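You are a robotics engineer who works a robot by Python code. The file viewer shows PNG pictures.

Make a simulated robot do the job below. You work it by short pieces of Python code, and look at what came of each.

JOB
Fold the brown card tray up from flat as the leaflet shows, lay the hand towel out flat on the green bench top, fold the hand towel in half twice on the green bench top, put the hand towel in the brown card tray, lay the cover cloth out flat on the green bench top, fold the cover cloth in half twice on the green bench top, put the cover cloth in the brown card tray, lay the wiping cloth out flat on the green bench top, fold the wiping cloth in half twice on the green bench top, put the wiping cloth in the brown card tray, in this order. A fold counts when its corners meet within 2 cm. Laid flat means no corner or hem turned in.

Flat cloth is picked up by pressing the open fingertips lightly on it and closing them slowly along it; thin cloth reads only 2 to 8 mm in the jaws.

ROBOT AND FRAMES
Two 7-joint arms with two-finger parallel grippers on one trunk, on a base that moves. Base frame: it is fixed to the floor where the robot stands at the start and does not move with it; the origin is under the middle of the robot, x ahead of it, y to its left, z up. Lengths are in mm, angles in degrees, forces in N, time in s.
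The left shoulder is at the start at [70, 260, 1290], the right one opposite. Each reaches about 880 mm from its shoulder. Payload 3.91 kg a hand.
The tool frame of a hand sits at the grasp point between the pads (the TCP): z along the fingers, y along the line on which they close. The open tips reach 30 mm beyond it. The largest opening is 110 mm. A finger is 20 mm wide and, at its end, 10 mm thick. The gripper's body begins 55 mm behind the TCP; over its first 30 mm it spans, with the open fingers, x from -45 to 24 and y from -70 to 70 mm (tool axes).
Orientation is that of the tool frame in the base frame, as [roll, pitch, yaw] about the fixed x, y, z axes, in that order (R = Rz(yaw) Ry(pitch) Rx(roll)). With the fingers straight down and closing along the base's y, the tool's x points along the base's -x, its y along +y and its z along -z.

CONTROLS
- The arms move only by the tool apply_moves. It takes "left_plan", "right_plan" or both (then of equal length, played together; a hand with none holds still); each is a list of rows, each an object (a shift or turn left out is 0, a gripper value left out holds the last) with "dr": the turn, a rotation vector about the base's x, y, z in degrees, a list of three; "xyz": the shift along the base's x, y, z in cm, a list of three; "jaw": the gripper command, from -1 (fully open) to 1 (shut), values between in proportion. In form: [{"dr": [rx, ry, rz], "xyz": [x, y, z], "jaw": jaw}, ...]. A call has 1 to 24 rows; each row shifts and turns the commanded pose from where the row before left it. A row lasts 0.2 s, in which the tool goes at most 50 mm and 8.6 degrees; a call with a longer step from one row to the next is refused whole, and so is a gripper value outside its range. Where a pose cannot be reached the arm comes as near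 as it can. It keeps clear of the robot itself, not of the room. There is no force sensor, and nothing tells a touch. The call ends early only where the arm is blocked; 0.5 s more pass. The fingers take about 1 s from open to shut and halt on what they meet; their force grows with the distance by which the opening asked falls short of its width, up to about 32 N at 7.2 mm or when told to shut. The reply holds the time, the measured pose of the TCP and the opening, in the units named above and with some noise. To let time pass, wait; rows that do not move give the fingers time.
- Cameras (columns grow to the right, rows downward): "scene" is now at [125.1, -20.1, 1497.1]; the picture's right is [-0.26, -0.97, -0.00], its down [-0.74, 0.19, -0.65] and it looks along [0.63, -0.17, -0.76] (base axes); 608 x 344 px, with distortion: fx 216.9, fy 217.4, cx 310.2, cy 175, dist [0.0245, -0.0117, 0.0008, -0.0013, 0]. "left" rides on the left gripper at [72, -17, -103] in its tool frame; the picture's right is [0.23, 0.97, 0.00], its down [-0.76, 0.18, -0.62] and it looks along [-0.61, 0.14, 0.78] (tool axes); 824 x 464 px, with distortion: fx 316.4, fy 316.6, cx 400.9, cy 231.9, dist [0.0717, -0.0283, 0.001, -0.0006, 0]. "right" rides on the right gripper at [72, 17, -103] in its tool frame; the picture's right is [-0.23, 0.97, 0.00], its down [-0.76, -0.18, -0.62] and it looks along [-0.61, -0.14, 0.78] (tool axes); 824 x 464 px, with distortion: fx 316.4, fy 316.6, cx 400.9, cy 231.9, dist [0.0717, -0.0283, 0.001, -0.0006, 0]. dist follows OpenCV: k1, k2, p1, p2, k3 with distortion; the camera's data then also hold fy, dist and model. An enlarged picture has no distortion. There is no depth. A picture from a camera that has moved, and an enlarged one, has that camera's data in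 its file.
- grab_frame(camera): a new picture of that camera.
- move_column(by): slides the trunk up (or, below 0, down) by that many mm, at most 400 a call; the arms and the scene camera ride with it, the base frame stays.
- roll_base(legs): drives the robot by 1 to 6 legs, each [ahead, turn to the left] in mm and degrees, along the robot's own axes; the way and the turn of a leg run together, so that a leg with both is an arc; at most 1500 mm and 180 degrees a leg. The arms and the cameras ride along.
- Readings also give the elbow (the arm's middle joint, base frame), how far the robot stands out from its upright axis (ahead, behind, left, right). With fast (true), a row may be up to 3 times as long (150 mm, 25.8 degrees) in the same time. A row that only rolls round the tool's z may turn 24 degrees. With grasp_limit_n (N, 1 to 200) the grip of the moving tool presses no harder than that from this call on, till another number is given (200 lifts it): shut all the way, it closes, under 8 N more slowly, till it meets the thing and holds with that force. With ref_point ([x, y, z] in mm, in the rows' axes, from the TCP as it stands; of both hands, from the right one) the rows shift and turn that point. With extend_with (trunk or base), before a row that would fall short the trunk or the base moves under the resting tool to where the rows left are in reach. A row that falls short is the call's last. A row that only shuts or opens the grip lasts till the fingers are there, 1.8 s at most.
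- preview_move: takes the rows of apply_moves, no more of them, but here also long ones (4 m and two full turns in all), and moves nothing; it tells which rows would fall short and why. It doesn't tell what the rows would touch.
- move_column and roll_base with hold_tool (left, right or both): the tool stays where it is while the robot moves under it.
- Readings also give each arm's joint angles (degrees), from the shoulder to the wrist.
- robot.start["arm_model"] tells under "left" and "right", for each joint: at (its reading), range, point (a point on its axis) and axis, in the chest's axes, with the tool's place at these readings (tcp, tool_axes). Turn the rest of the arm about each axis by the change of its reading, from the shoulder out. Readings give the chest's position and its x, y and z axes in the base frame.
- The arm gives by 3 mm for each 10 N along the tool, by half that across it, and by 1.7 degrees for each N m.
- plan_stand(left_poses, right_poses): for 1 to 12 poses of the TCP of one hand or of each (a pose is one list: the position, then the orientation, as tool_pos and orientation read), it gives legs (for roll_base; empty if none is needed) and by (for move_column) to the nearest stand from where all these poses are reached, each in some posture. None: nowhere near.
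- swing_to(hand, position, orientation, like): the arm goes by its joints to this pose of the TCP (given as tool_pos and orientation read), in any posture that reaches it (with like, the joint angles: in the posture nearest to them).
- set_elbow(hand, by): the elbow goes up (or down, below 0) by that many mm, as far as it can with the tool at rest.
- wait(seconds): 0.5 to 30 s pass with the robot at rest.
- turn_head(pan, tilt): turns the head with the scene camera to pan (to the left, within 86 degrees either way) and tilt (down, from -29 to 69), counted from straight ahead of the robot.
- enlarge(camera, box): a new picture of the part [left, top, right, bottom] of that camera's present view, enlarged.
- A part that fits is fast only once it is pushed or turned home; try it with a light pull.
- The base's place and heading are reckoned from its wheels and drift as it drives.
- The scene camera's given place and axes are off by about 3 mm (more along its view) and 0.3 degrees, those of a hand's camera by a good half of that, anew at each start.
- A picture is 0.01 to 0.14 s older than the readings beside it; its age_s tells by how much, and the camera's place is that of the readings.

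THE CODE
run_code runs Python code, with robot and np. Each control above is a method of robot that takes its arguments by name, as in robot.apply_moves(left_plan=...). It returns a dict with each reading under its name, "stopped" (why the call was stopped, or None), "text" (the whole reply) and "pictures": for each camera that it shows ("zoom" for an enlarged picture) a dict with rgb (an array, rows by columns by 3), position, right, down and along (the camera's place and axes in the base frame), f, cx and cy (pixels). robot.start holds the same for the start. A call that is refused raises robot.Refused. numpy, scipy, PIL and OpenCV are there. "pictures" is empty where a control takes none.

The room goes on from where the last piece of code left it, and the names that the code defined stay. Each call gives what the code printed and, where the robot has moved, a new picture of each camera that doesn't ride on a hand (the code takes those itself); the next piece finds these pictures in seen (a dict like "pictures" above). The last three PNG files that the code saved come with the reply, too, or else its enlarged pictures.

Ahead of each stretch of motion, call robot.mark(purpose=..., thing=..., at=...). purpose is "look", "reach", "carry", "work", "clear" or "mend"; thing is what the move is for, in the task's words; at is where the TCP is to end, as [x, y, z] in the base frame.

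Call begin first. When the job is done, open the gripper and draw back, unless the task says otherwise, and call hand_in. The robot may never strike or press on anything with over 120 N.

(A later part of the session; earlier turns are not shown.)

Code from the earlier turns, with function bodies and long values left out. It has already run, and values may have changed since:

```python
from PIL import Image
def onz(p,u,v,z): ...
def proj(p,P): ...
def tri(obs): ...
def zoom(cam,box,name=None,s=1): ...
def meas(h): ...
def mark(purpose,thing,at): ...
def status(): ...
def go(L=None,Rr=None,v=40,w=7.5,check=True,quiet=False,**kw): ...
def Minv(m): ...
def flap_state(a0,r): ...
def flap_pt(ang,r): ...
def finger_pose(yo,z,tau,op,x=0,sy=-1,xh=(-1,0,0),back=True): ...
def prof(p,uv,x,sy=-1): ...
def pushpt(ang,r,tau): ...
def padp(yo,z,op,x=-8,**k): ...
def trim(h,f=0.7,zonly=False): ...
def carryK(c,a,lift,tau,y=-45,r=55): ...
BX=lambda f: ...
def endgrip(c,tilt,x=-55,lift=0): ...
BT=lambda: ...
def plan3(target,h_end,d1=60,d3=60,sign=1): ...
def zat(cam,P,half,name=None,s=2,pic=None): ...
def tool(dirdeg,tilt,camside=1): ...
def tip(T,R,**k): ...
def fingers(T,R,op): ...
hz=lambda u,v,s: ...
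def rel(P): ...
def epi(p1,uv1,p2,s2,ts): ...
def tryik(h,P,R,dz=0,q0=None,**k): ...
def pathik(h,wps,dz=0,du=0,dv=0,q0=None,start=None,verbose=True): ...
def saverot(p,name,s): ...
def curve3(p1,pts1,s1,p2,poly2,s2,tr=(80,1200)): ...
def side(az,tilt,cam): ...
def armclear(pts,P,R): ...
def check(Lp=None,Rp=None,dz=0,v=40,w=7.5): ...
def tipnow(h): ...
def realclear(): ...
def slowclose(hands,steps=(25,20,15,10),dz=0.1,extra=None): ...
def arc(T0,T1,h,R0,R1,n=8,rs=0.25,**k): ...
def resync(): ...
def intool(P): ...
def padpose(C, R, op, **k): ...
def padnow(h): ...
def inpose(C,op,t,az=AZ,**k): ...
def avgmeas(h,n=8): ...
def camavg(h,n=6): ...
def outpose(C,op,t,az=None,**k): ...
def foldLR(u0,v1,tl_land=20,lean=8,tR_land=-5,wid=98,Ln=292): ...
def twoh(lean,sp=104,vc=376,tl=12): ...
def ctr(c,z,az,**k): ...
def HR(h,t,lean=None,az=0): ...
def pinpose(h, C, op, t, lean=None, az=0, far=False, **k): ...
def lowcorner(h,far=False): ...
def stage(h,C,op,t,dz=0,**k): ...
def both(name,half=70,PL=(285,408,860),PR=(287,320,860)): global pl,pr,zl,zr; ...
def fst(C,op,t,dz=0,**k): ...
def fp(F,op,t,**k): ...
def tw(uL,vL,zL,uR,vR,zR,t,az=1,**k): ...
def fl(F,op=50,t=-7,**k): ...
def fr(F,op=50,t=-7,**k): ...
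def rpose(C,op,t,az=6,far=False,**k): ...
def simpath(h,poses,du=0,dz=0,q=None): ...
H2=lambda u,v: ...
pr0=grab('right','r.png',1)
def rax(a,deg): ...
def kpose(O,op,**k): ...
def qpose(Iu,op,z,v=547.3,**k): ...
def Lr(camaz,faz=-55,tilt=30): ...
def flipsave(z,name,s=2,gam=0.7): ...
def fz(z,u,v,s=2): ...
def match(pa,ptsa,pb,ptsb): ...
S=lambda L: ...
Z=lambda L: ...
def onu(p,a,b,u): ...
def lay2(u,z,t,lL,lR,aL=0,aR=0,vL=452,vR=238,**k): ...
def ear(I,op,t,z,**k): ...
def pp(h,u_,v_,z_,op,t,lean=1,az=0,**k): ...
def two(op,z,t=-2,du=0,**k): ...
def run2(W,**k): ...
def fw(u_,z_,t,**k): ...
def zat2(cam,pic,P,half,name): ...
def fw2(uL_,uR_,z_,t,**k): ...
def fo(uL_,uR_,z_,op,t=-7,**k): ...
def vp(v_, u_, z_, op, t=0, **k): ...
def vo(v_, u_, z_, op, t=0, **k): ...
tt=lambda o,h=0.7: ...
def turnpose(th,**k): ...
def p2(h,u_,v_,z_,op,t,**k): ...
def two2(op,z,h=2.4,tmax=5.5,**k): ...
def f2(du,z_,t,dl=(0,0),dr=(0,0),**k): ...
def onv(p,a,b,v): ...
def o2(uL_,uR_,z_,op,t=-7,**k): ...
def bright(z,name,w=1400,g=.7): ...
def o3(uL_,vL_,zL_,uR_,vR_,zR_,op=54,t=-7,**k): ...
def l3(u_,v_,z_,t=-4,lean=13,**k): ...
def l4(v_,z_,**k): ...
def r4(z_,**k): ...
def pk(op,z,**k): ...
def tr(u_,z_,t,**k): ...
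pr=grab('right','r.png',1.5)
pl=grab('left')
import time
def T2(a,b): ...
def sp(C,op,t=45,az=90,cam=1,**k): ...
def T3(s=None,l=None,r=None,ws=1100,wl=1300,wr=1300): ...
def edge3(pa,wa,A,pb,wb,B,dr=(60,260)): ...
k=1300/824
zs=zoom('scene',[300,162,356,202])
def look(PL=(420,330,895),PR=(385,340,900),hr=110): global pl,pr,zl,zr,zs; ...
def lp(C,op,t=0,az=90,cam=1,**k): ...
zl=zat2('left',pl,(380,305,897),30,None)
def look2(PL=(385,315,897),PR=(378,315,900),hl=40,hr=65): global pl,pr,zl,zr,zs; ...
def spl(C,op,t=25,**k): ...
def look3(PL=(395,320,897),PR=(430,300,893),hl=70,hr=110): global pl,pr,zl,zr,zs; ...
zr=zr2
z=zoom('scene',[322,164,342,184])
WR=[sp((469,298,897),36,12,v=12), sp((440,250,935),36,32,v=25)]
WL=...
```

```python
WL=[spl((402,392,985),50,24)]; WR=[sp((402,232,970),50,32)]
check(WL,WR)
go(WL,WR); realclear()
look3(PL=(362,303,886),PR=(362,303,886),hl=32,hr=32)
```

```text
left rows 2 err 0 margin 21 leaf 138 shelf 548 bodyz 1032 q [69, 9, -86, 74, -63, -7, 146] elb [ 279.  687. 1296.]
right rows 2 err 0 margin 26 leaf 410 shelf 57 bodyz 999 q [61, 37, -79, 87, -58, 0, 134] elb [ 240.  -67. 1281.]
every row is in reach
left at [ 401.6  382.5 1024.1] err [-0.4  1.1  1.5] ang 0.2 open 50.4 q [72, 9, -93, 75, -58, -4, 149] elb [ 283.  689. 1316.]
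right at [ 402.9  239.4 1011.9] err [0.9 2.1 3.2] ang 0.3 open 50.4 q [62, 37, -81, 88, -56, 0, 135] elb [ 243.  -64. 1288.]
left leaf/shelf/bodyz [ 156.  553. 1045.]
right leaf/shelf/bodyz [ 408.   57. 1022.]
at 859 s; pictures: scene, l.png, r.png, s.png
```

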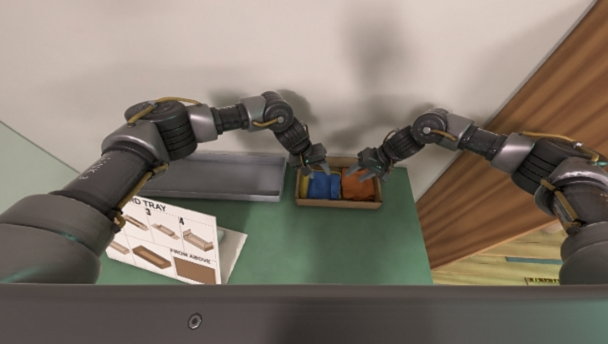

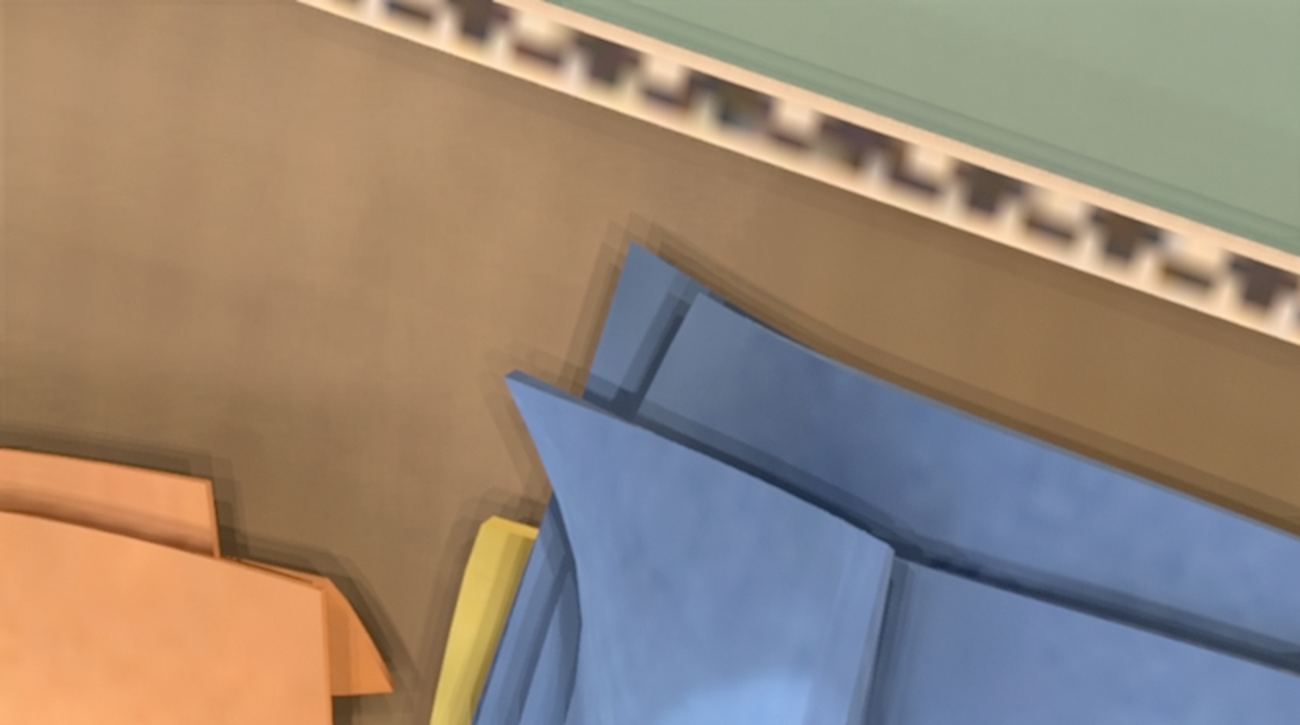

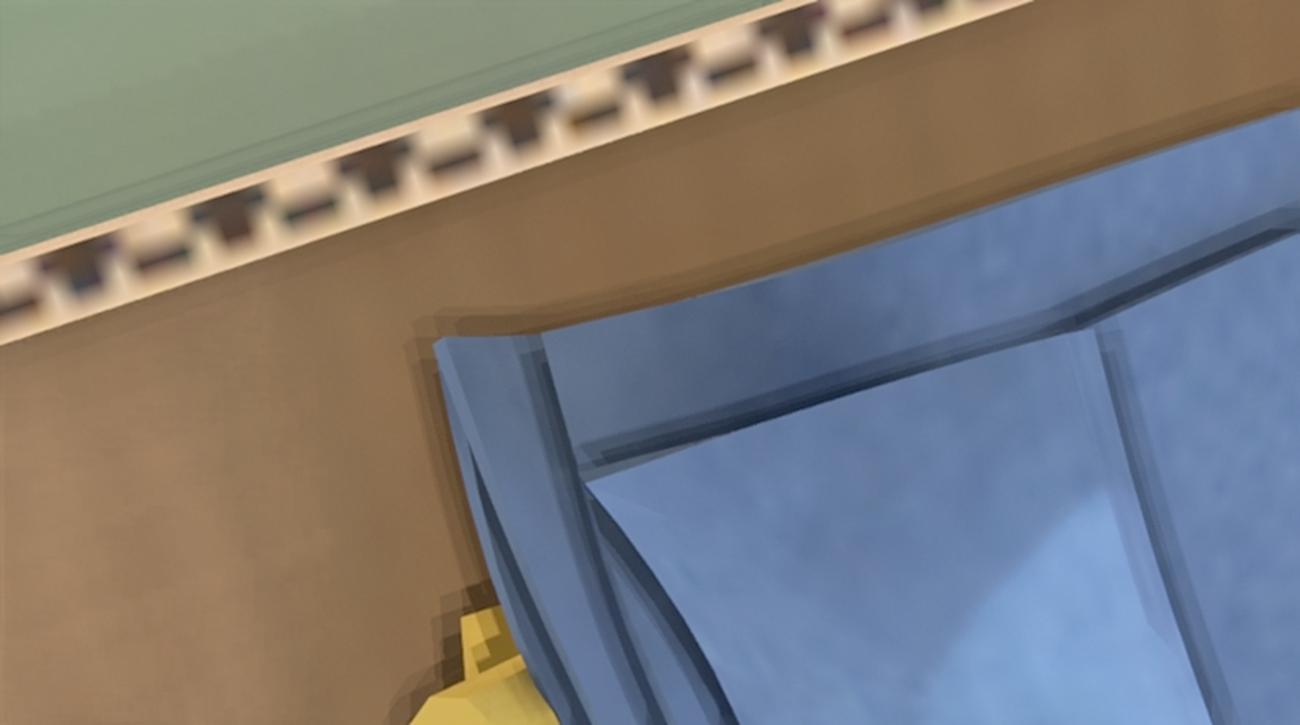

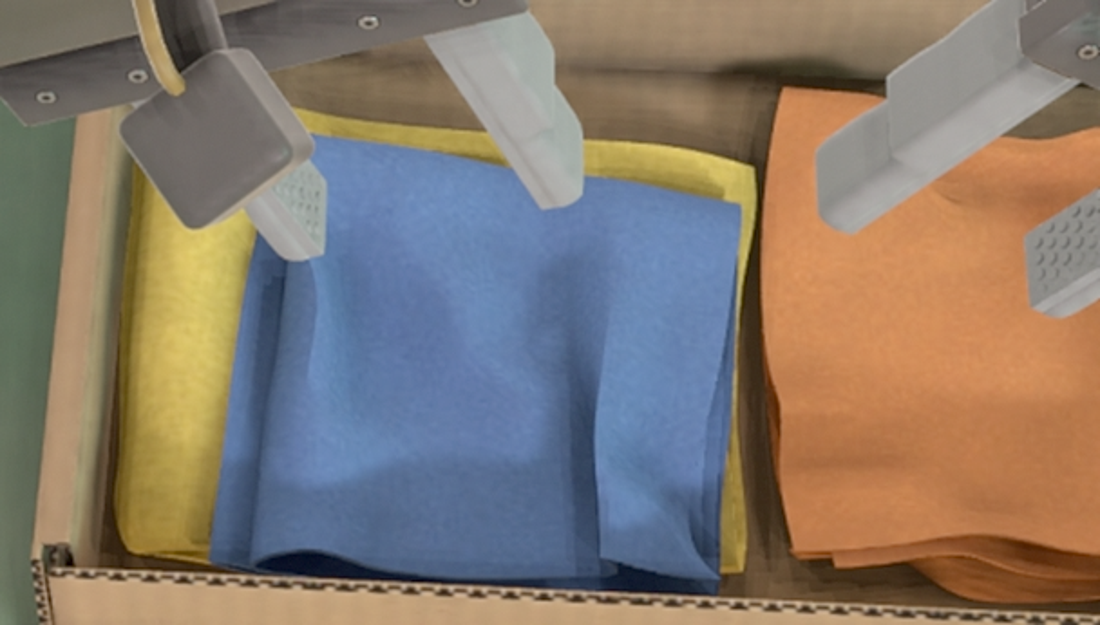

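```python
top=T3(None,(507,375),(585,484)); c2=T3(None,(702,293),(541,333)); c3=T3(None,(632,242),(436,342))
print(top,c2,c3)
print([round(np.linalg.norm(a[0]-b[0]),1) for a,b in((top,c2),(top,c3),(c2,c3))])
zrc=zr; zlc=zl
bright(pr,'r.png',1500,.7); bright(pl,'l.png',1500,.7)
z=zat2('right',pr,(478,287,872),30,None); bright(z,'t.png',1300,.7); zt=z
```

```text
(array([365.6, 295.5, 889.6]), [0.6, 0.6]) (array([359.6, 301.3, 876. ]), [0.5, 0.5]) (array([358.4, 295.3, 874.5]), [0.5, 0.5])
[np.float64(16.0), np.float64(16.7), np.float64(6.3)]
at 859 s; pictures: r.png, l.png, t.png
```

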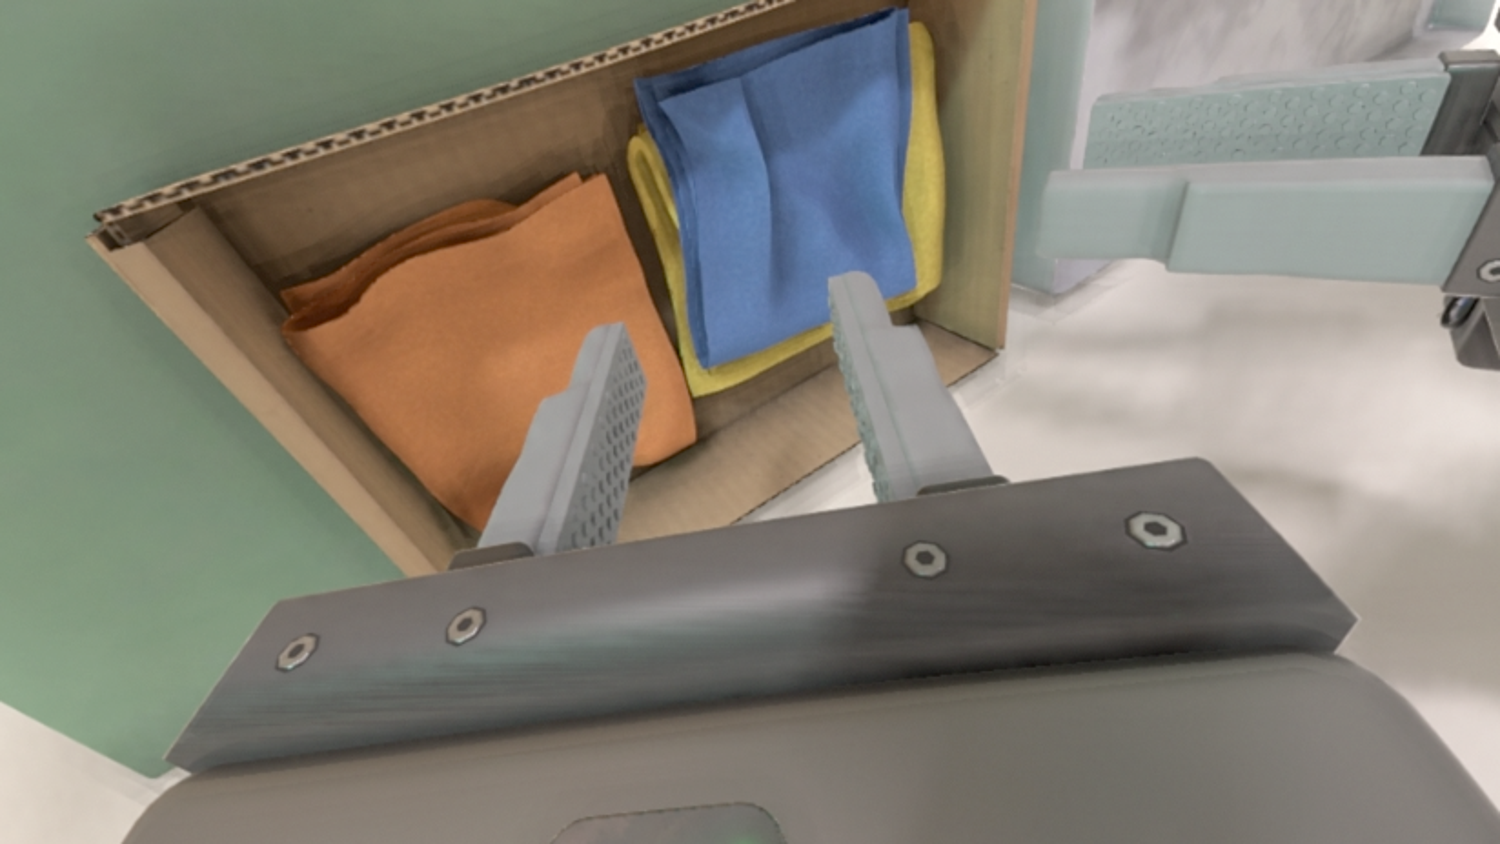

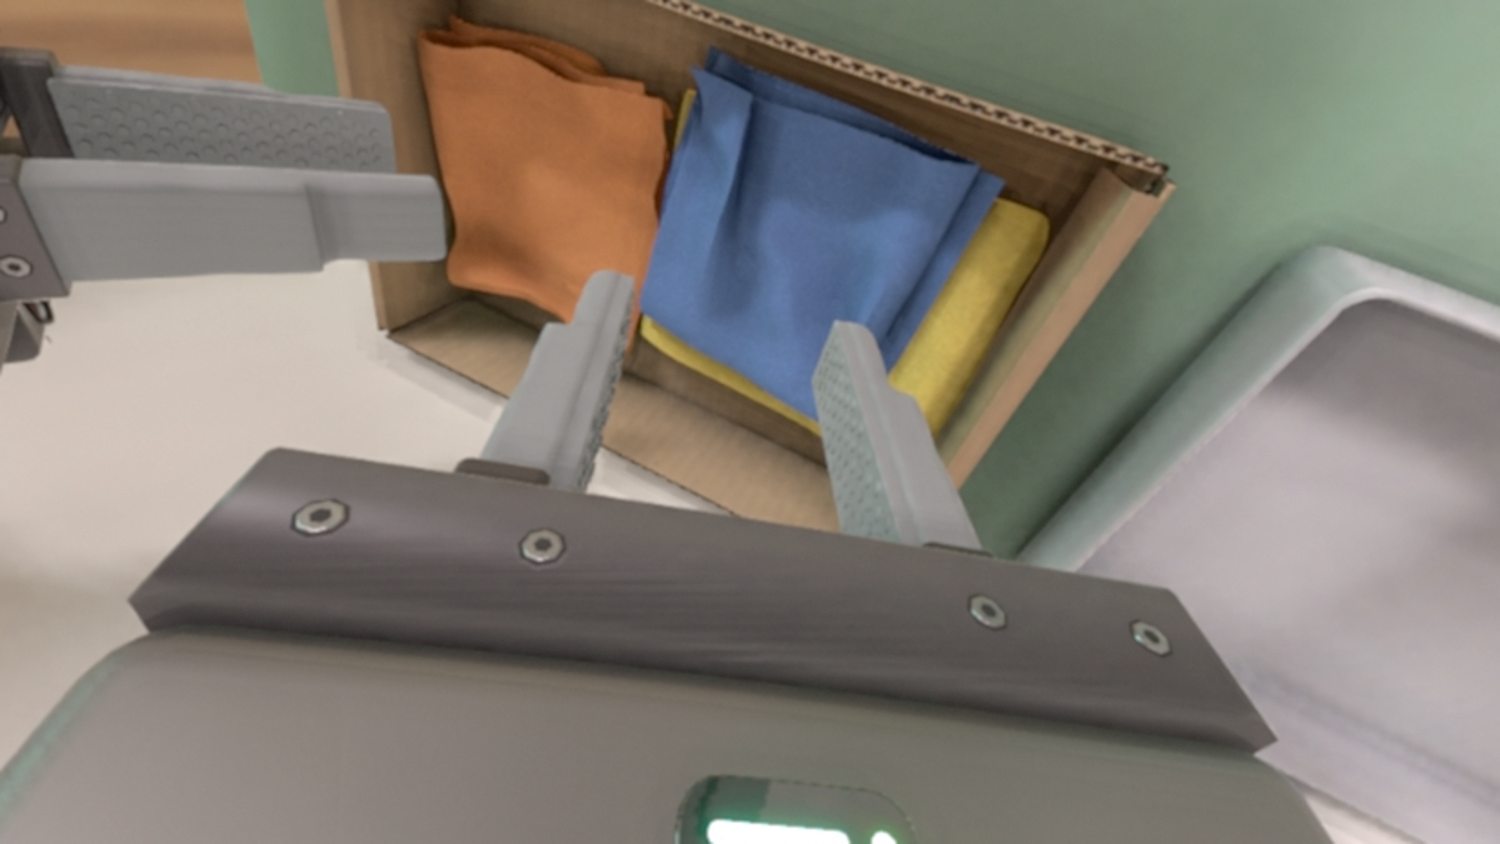

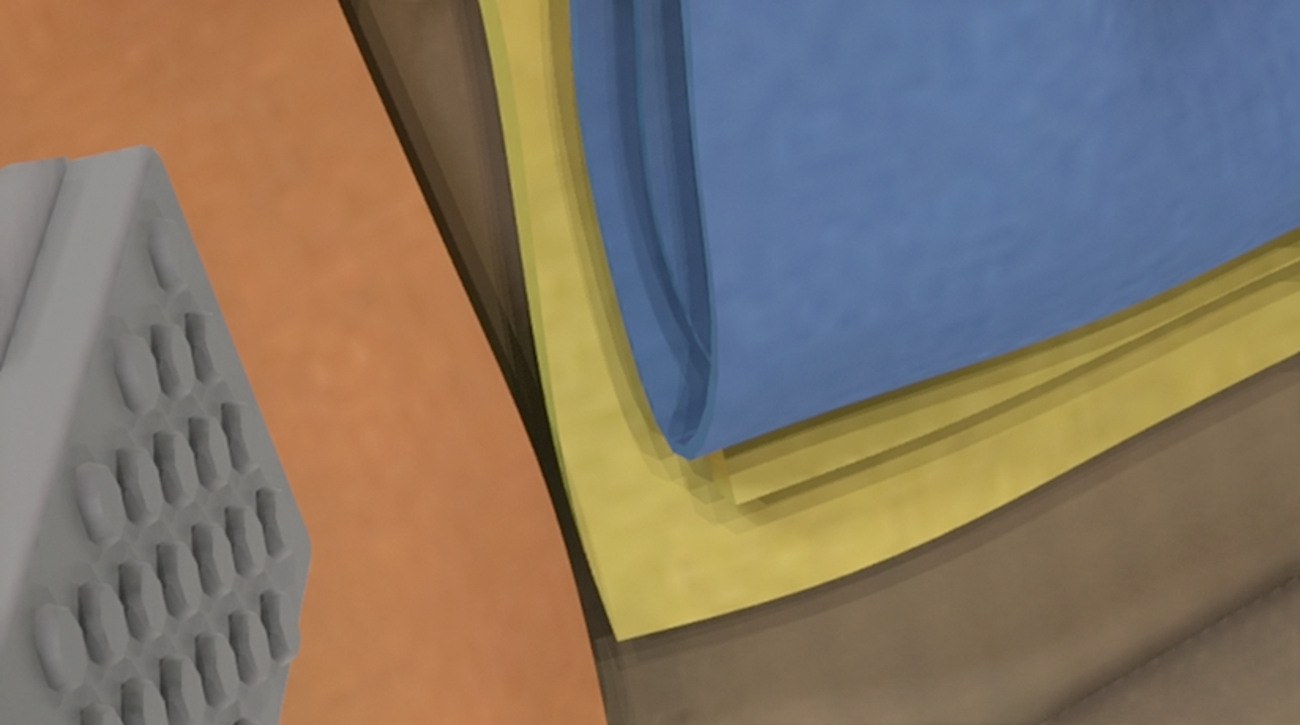

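```python
zs2=zoom('scene',[328,165,346,179]); bright(zs2,'s.png',1100,.6)
zl=zat2('left',pl,(482,292,872),30,None); bright(zl,'l.png',1300,.6)
zr=zat2('right',pr,(430,287,870),85,None); bright(zr,'r.png',1600,.5)
```

```text
at 859 s; pictures: s.png, l.png, r.png
```

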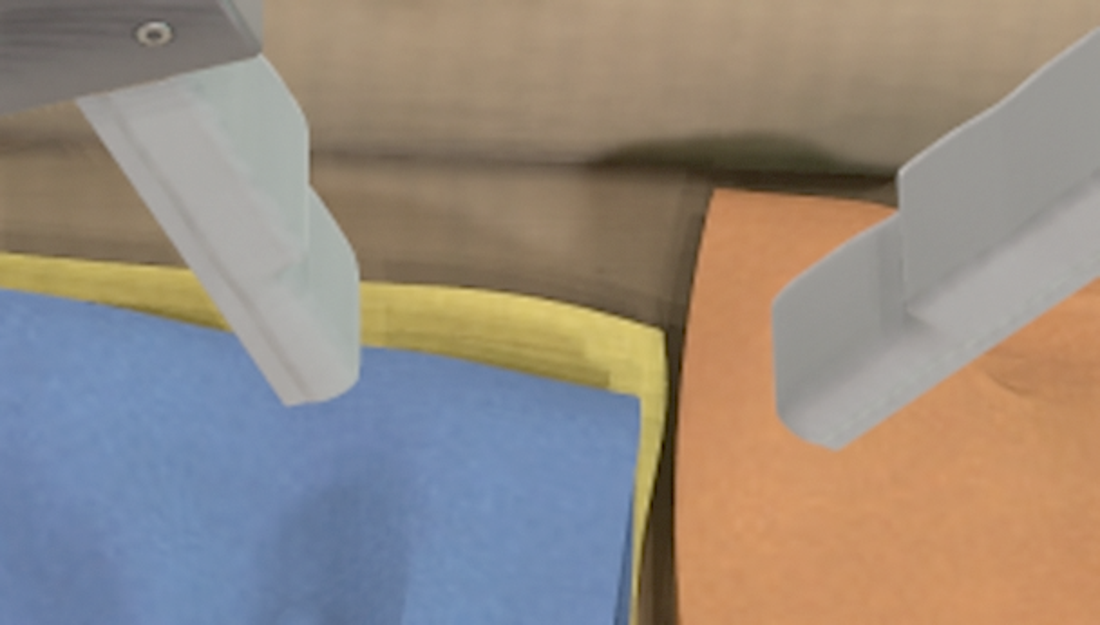

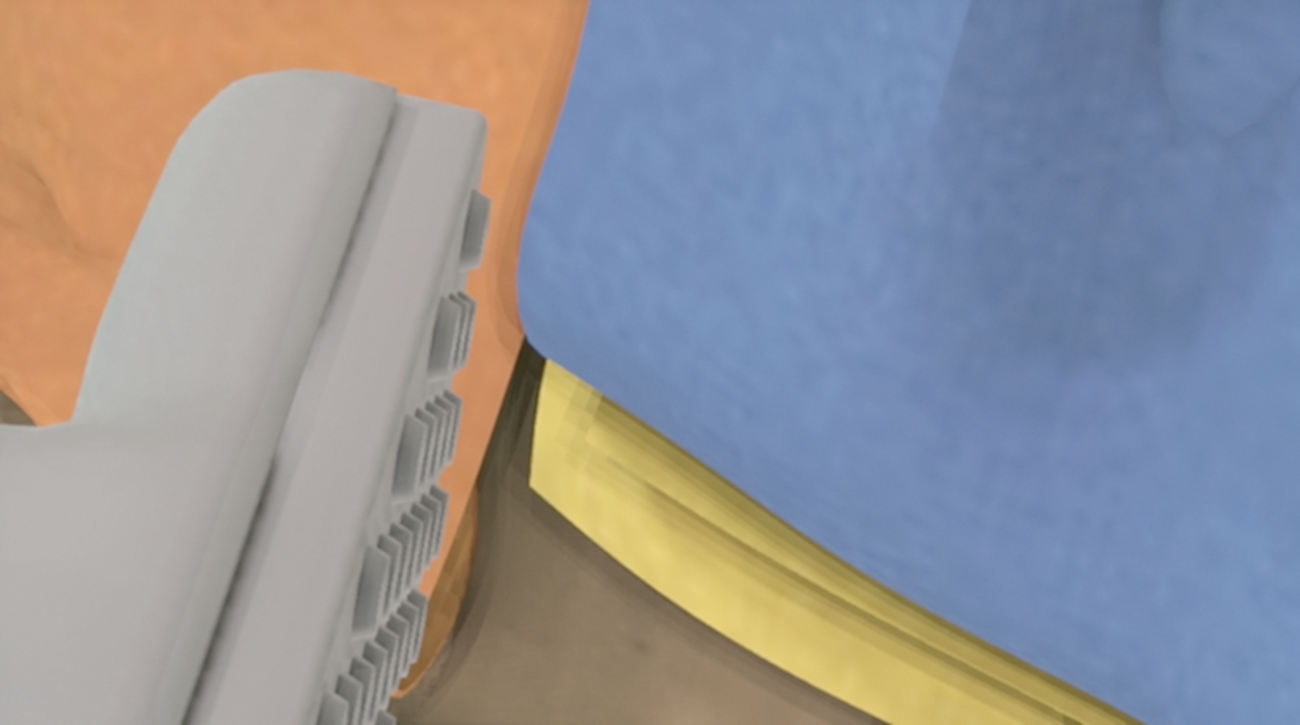

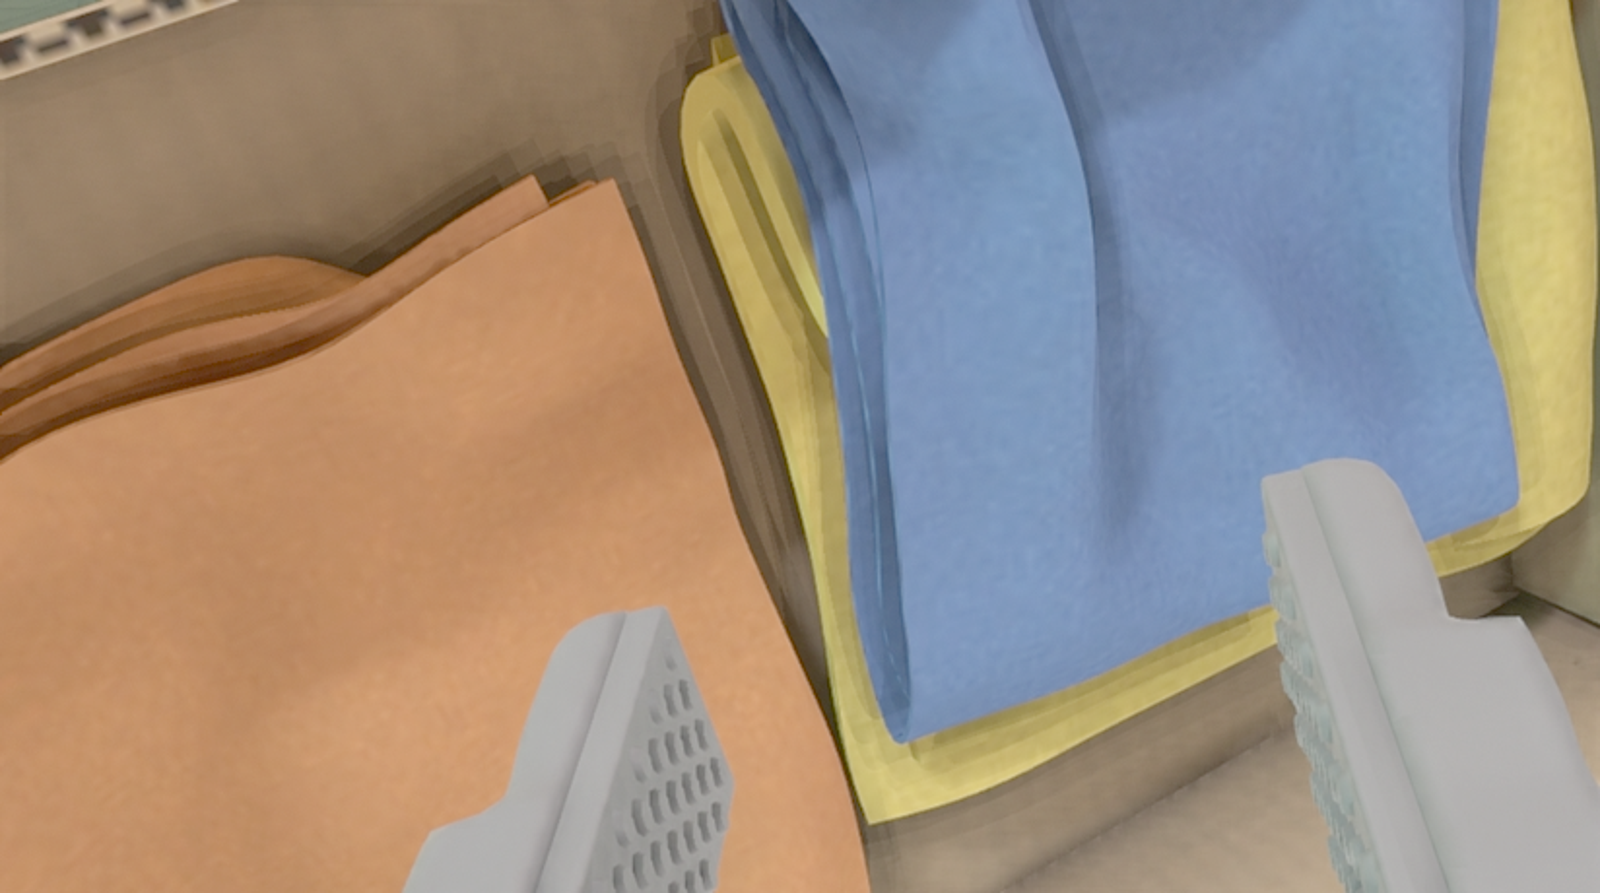

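```python
zs_=zs; zs=zs2; zr_=zr; zr=zt
A=T3((665,332),(529,485),(617,640)); B=T3(None,(585,447),(735,503)); print('towel',A,B,np.linalg.norm(A[0]-B[0]))
zs=zs_; zl=zlc; zr=zat2('right',pr,(385,268,865),30,None); bright(zr,'r.png',1300,.6)
zl=zat2('left',pl,(385,268,865),30,None); bright(zl,'l.png',1300,.6)
```

```text
towel (array([501.7, 278.4, 866.1]), [3.0, 1.8, 1.7]) (array([490.1, 289.3, 875.6]), [0.4, 0.4]) 18.48849438193201
at 859 s; pictures: r.png, l.png
```

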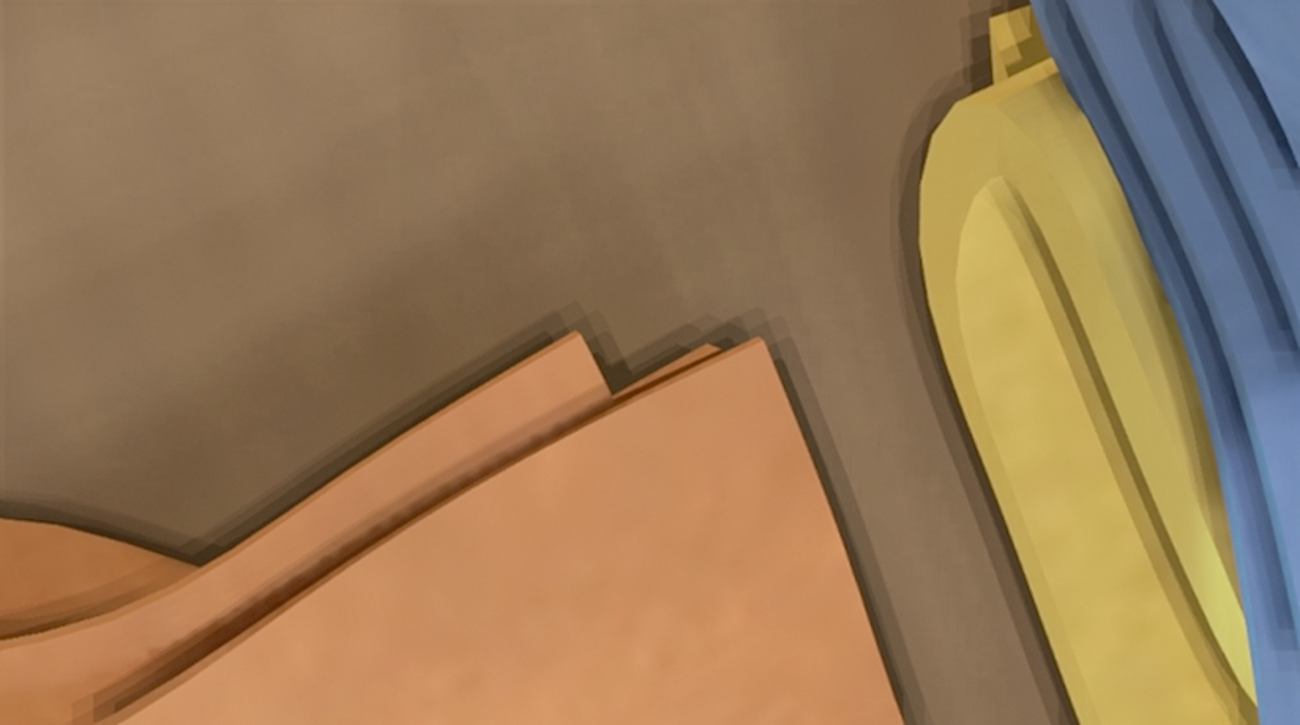

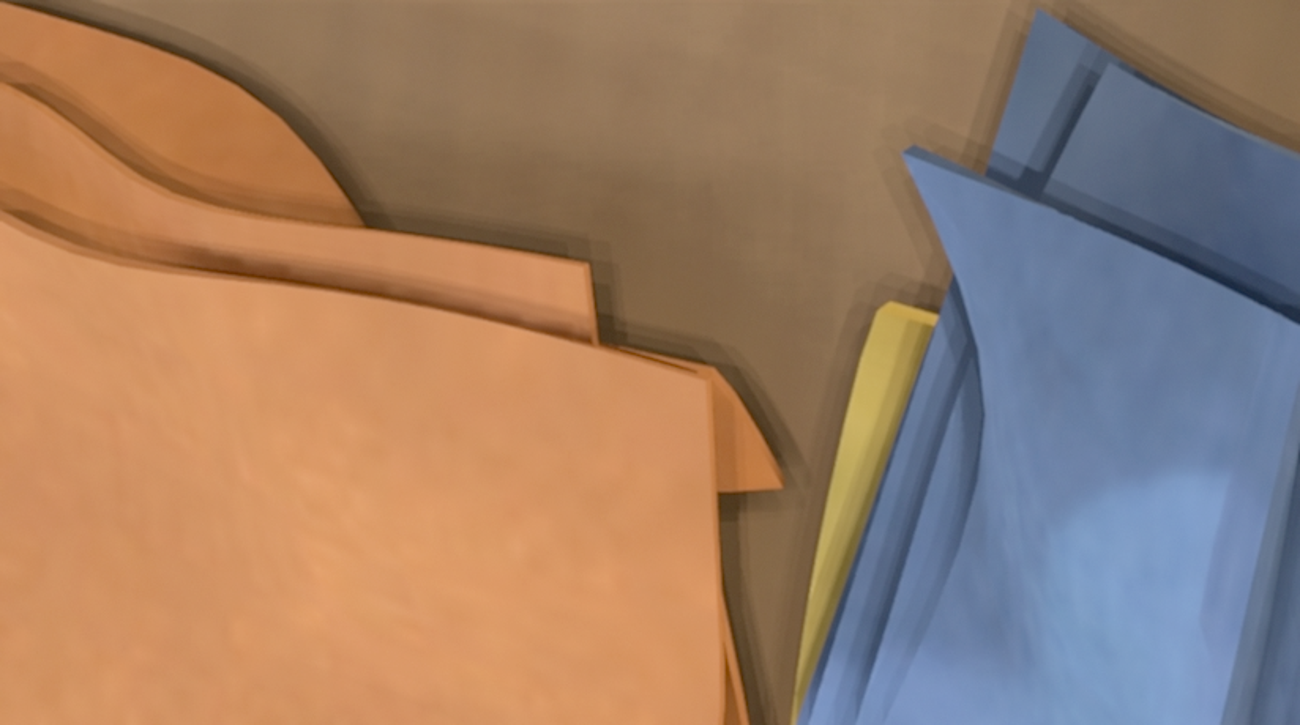

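```python
o1=T3(None,(708,380),(764,338)); o2=T3(None,(589,264),(577,332)); o3=T3(None,(712,368),(708,345))
print(o1,o2,o3)
for zz in (855,858,861,864,867):
    X=onz(zl,783/k,488/k,zz); print(X.round(1),[round(np.linalg.norm(X-o[0]),1) for o in(o1,o2,o3)],(proj(zr,X[None])[0]*k).round())
zlo=zl; zro=zr
zl=zat2('left',pl,(482,292,872),30,None); zr=zt
A=T3(None,(529,485),(617,640)); print('towel A',A,np.linalg.norm(A[0]-B[0]))
z=zoom('scene',[332,188,350,202]); bright(z,'s.png',1100,.6); zso=z
bright(zl,'l.png',1300,.9)
```

```text
(array([385.2, 274.2, 868.7]), [0.6, 0.6]) (array([381.3, 263.9, 867.7]), [0.6, 0.6]) (array([385.4, 272.1, 864.3]), [0.6, 0.6])
[392.5 274.1 855. ] [np.float64(15.5), np.float64(19.8), np.float64(11.9)] [723. 419.]
[391.8 275.6 858. ] [np.float64(12.6), np.float64(18.5), np.float64(9.6)] [757. 406.]
[391.1 277.1 861. ] [np.float64(10.1), np.float64(17.8), np.float64(8.3)] [791. 392.]
[390.4 278.6 864. ] [np.float64(8.2), np.float64(17.7), np.float64(8.2)] [826. 378.]
[389.7 280.1 867. ] [np.float64(7.5), np.float64(18.2), np.float64(9.4)] [861. 364.]
towel A (array([502.6, 279.9, 865.7]), [0.7, 0.7]) 18.52270934109393
at 859 s; pictures: s.png, l.png
```

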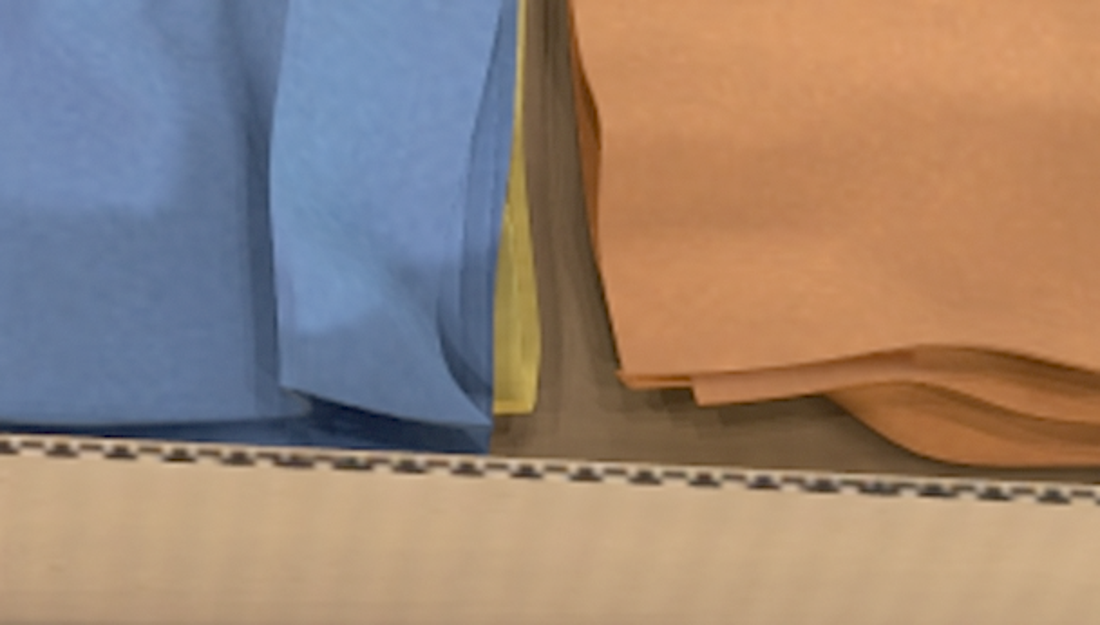

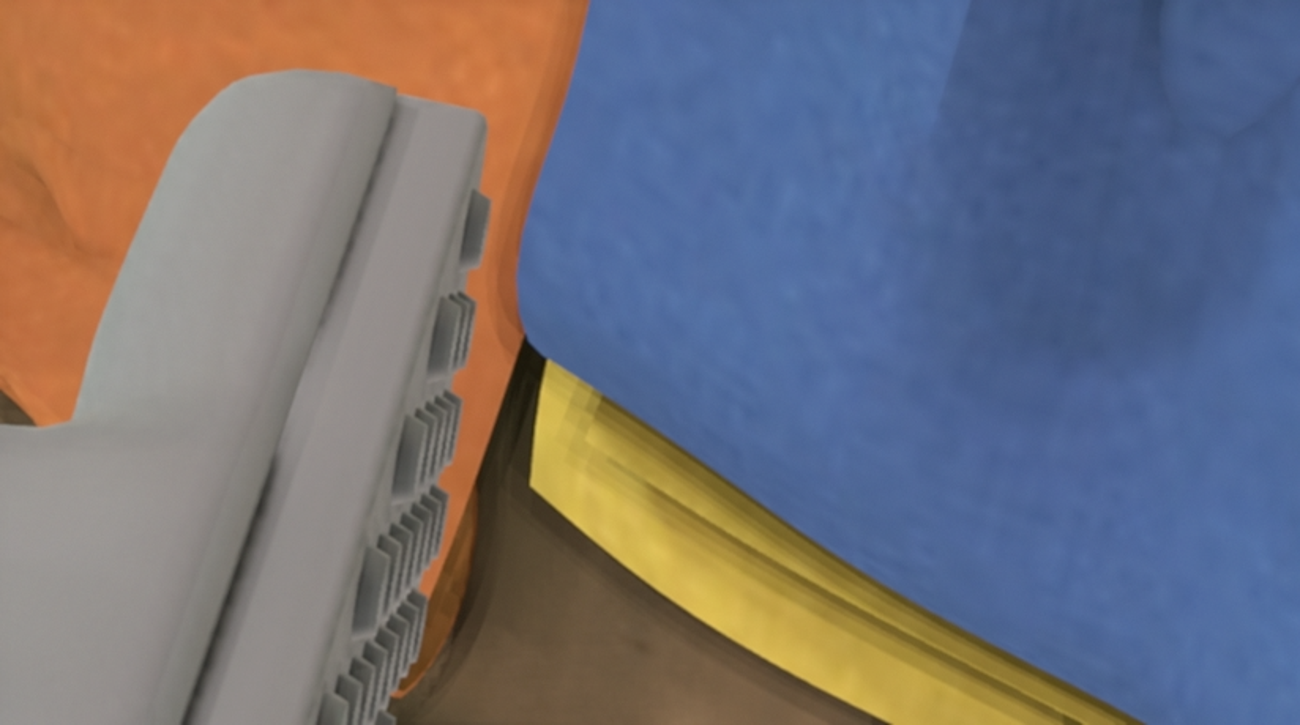

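```python
import os,glob
fs=sorted(glob.glob('*.png'),key=os.path.getmtime); print(os.getcwd(),len(fs))
print([(f,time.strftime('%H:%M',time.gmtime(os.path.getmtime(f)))) for f in fs][-150:])
pics=[n for n,v in globals().items() if isinstance(v,dict) and 'rgb' in v]
def yl(v):
    a=v['rgb'].astype(int); y=((a[...,0]>130)&(a[...,1]>115)&(a[...,2]<0.55*a[...,1])&(abs(a[...,0]-a[...,1])<45)).mean(); b=((a[...,2]>a[...,0]+45)).mean(); return round(y,3),round(b,3)
print([(n,np.round(globals()[n]['position']).astype(int).tolist(),yl(globals()[n])) for n in pics if yl(globals()[n])[0]>.01])
```

```text
/workdir/runs/start0 45
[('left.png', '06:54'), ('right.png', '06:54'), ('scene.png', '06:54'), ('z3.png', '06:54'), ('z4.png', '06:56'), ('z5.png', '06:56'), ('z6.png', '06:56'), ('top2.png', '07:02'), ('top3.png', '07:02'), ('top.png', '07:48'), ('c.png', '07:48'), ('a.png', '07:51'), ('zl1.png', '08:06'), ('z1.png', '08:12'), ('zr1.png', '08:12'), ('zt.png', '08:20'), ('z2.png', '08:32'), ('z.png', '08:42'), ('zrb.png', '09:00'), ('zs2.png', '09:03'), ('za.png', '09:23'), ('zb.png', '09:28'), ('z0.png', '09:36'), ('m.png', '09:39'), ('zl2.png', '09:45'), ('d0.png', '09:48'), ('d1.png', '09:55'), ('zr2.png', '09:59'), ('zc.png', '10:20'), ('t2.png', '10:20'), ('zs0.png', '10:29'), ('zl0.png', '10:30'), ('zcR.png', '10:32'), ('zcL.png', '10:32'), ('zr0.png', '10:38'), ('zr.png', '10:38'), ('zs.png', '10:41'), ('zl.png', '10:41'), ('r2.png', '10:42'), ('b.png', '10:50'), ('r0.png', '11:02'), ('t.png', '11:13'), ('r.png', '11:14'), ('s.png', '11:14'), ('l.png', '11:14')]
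[('z2', [407, 292, 1012], (np.float64(0.024), np.float64(0.561))), ('z5', [125, -20, 1497], (np.float64(0.012), np.float64(0.018))), ('zl', [328, 408, 1126], (np.float64(0.054), np.float64(0.468))), ('zr', [331, 200, 1108], (np.float64(0.107), np.float64(0.252))), ('zs', [-13, 386, 1630], (np.float64(0.045), np.float64(0.253))), ('La', [463, 961, 1078], (np.float64(0.025), np.float64(0.0))), ('zy', [-67, 690, 1629], (np.float64(0.078), np.float64(0.0))), ('Ly', [483, 997, 1198], (np.float64(0.222), np.float64(0.0))), ('Lz', [479, 982, 1044], (np.float64(0.292), np.float64(0.0))), ('zr1', [353, 270, 1064], (np.float64(0.036), np.float64(0.565))), ('zr2', [376, 200, 1039], (np.float64(0.054), np.float64(0.258))), ('zt', [331, 200, 1108], (np.float64(0.107), np.float64(0.252))), ('zr0', [337, 190, 1031], (np.float64(0.074), np.float64(0.377))), ('zl0', [448, 570, 1315], (np.float64(0.016), np.float64(0.291))), ('zs_', [-13, 386, 1630], (np.float64(0.045), np.float64(0.253))), ('pl0', [448, 570, 1315], (np.float64(0.014), np.float64(0.02))), ('pr0', [378, 141, 1102], (np.float64(0.013), np.float64(0.0))), ('pl1', [484, 615, 1045], (np.float64(0.018), np.float64(0.113))), ('zs_old', [-129, 382, 1630], (np.float64(0.063), np.float64(0.165))), ('zs2', [-13, 386, 1630], (np.float64(0.03), np.float64(0.25))), ('zr_', [331, 200, 1108], (np.float64(0.051), np.float64(0.273))), ('zro', [331, 200, 1108], (np.float64(0.107), np.float64(0.055)))]
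at 859 s; pictures: none, as the robot has not moved
```

```python
c=proj(pr0,np.array([[440,320,868.]]))[0]; print(c)
a=pr0['rgb']; x,y=int(c[0]),int(c[1]); cr=a[max(0,y-90):y+90,max(0,x-140):x+140]
Image.fromarray(cr).resize((1260,int(cr.shape[0]*1260/cr.shape[1])),Image.BICUBIC).save('o1.png')
Image.open('zt.png').save('o2.png'); Image.open('z1.png').save('o3.png')
```

```text
[422.3 219.7]
at 859 s; pictures: o1.png, o2.png, o3.png
```

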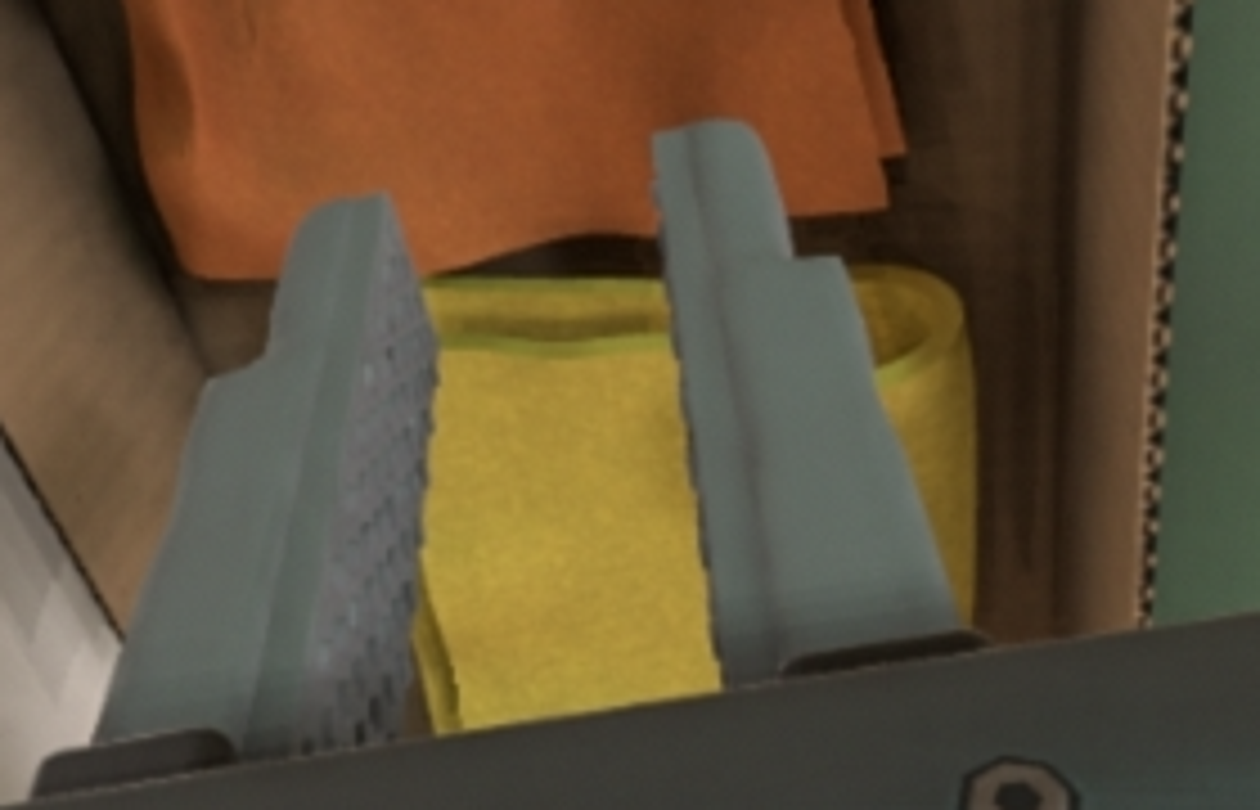

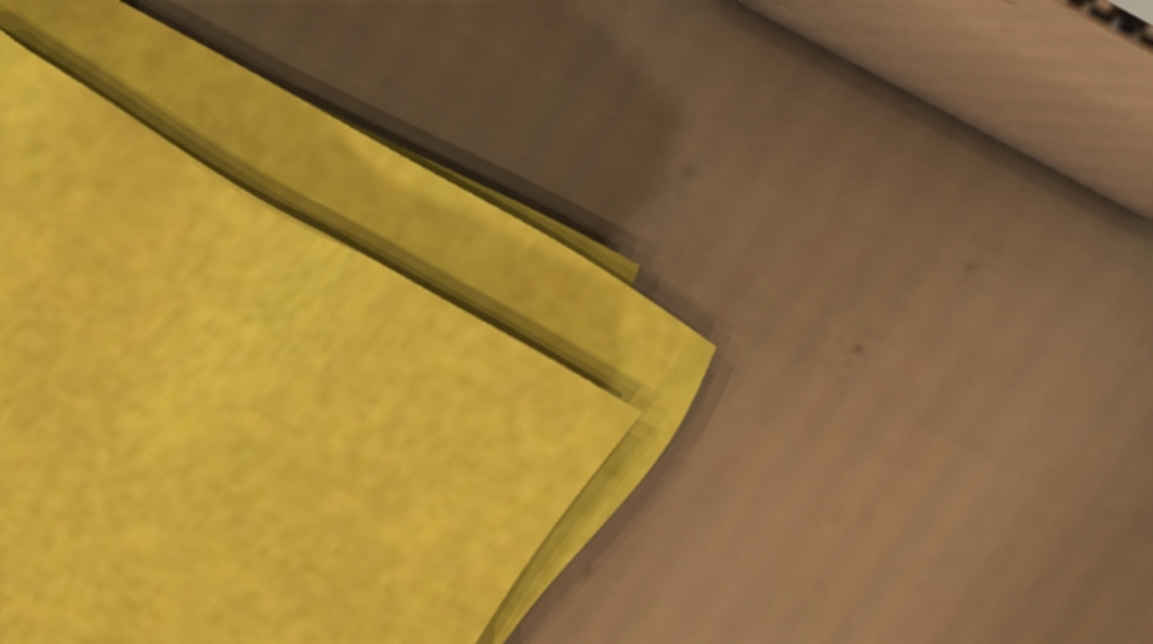

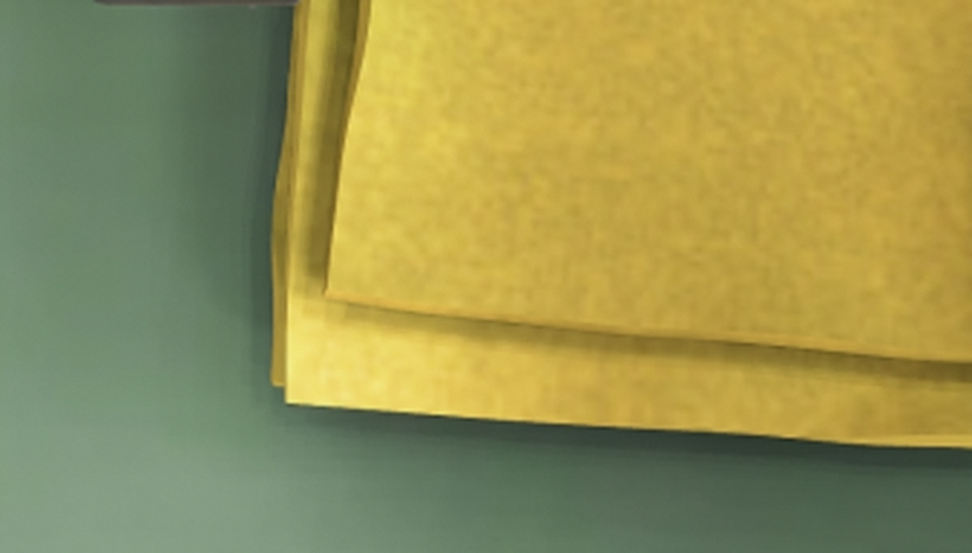

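```python
def synth(P,R,f):
    return dict(position=np.array(P)+R@np.array([72,17,-103.]),right=R@np.array([-.2298,.9732,0]),down=R@np.array([-.76,-.18,-.62])/np.linalg.norm([-.76,-.18,-.62]),along=R@np.array([-.61,-.14,.78])/np.linalg.norm([-.61,-.14,.78]),f=f,cx=0,cy=0)
for P,t,a1,a2,a4 in (((379.5,328.5,915.1),4,(265,352),(148,338),(313,335)),((378.3,319.7,917.2),6,(262,362),(133,343),(287,346))):
    c=synth(P,side(90,t,1),1777.)
    uv=proj(c,np.array([o1[0],o2[0]])); off=(np.array([a1,a2])-uv); print(off.round(1))
    c['cx'],c['cy']=off[0]
    X=tri([(c,*a4),(zlo,783/k,488/k)]); print(X,[round(np.linalg.norm(X[0]-o[0]),1) for o in(o1,o2,o3)])
```

```text
[[830.6 536.9]
 [830.7 537. ]]
(array([392.2, 274.7, 856.3]), [0.1, 0.1]) [np.float64(14.3), np.float64(19.2), np.float64(10.9)]
[[751.8 556.5]
 [740.2 549.5]]
(array([393.2, 272.7, 852.9]), [0.4, 0.4]) [np.float64(17.8), np.float64(20.9), np.float64(13.8)]
at 859 s; pictures: none, as the robot has not moved
```

```python
robot.wait(seconds=3)
look3(PL=(362,303,886),PR=(362,303,886),hl=32,hr=32)
```

```text
at 862 s; pictures: scene, l.png, r.png, s.png
```

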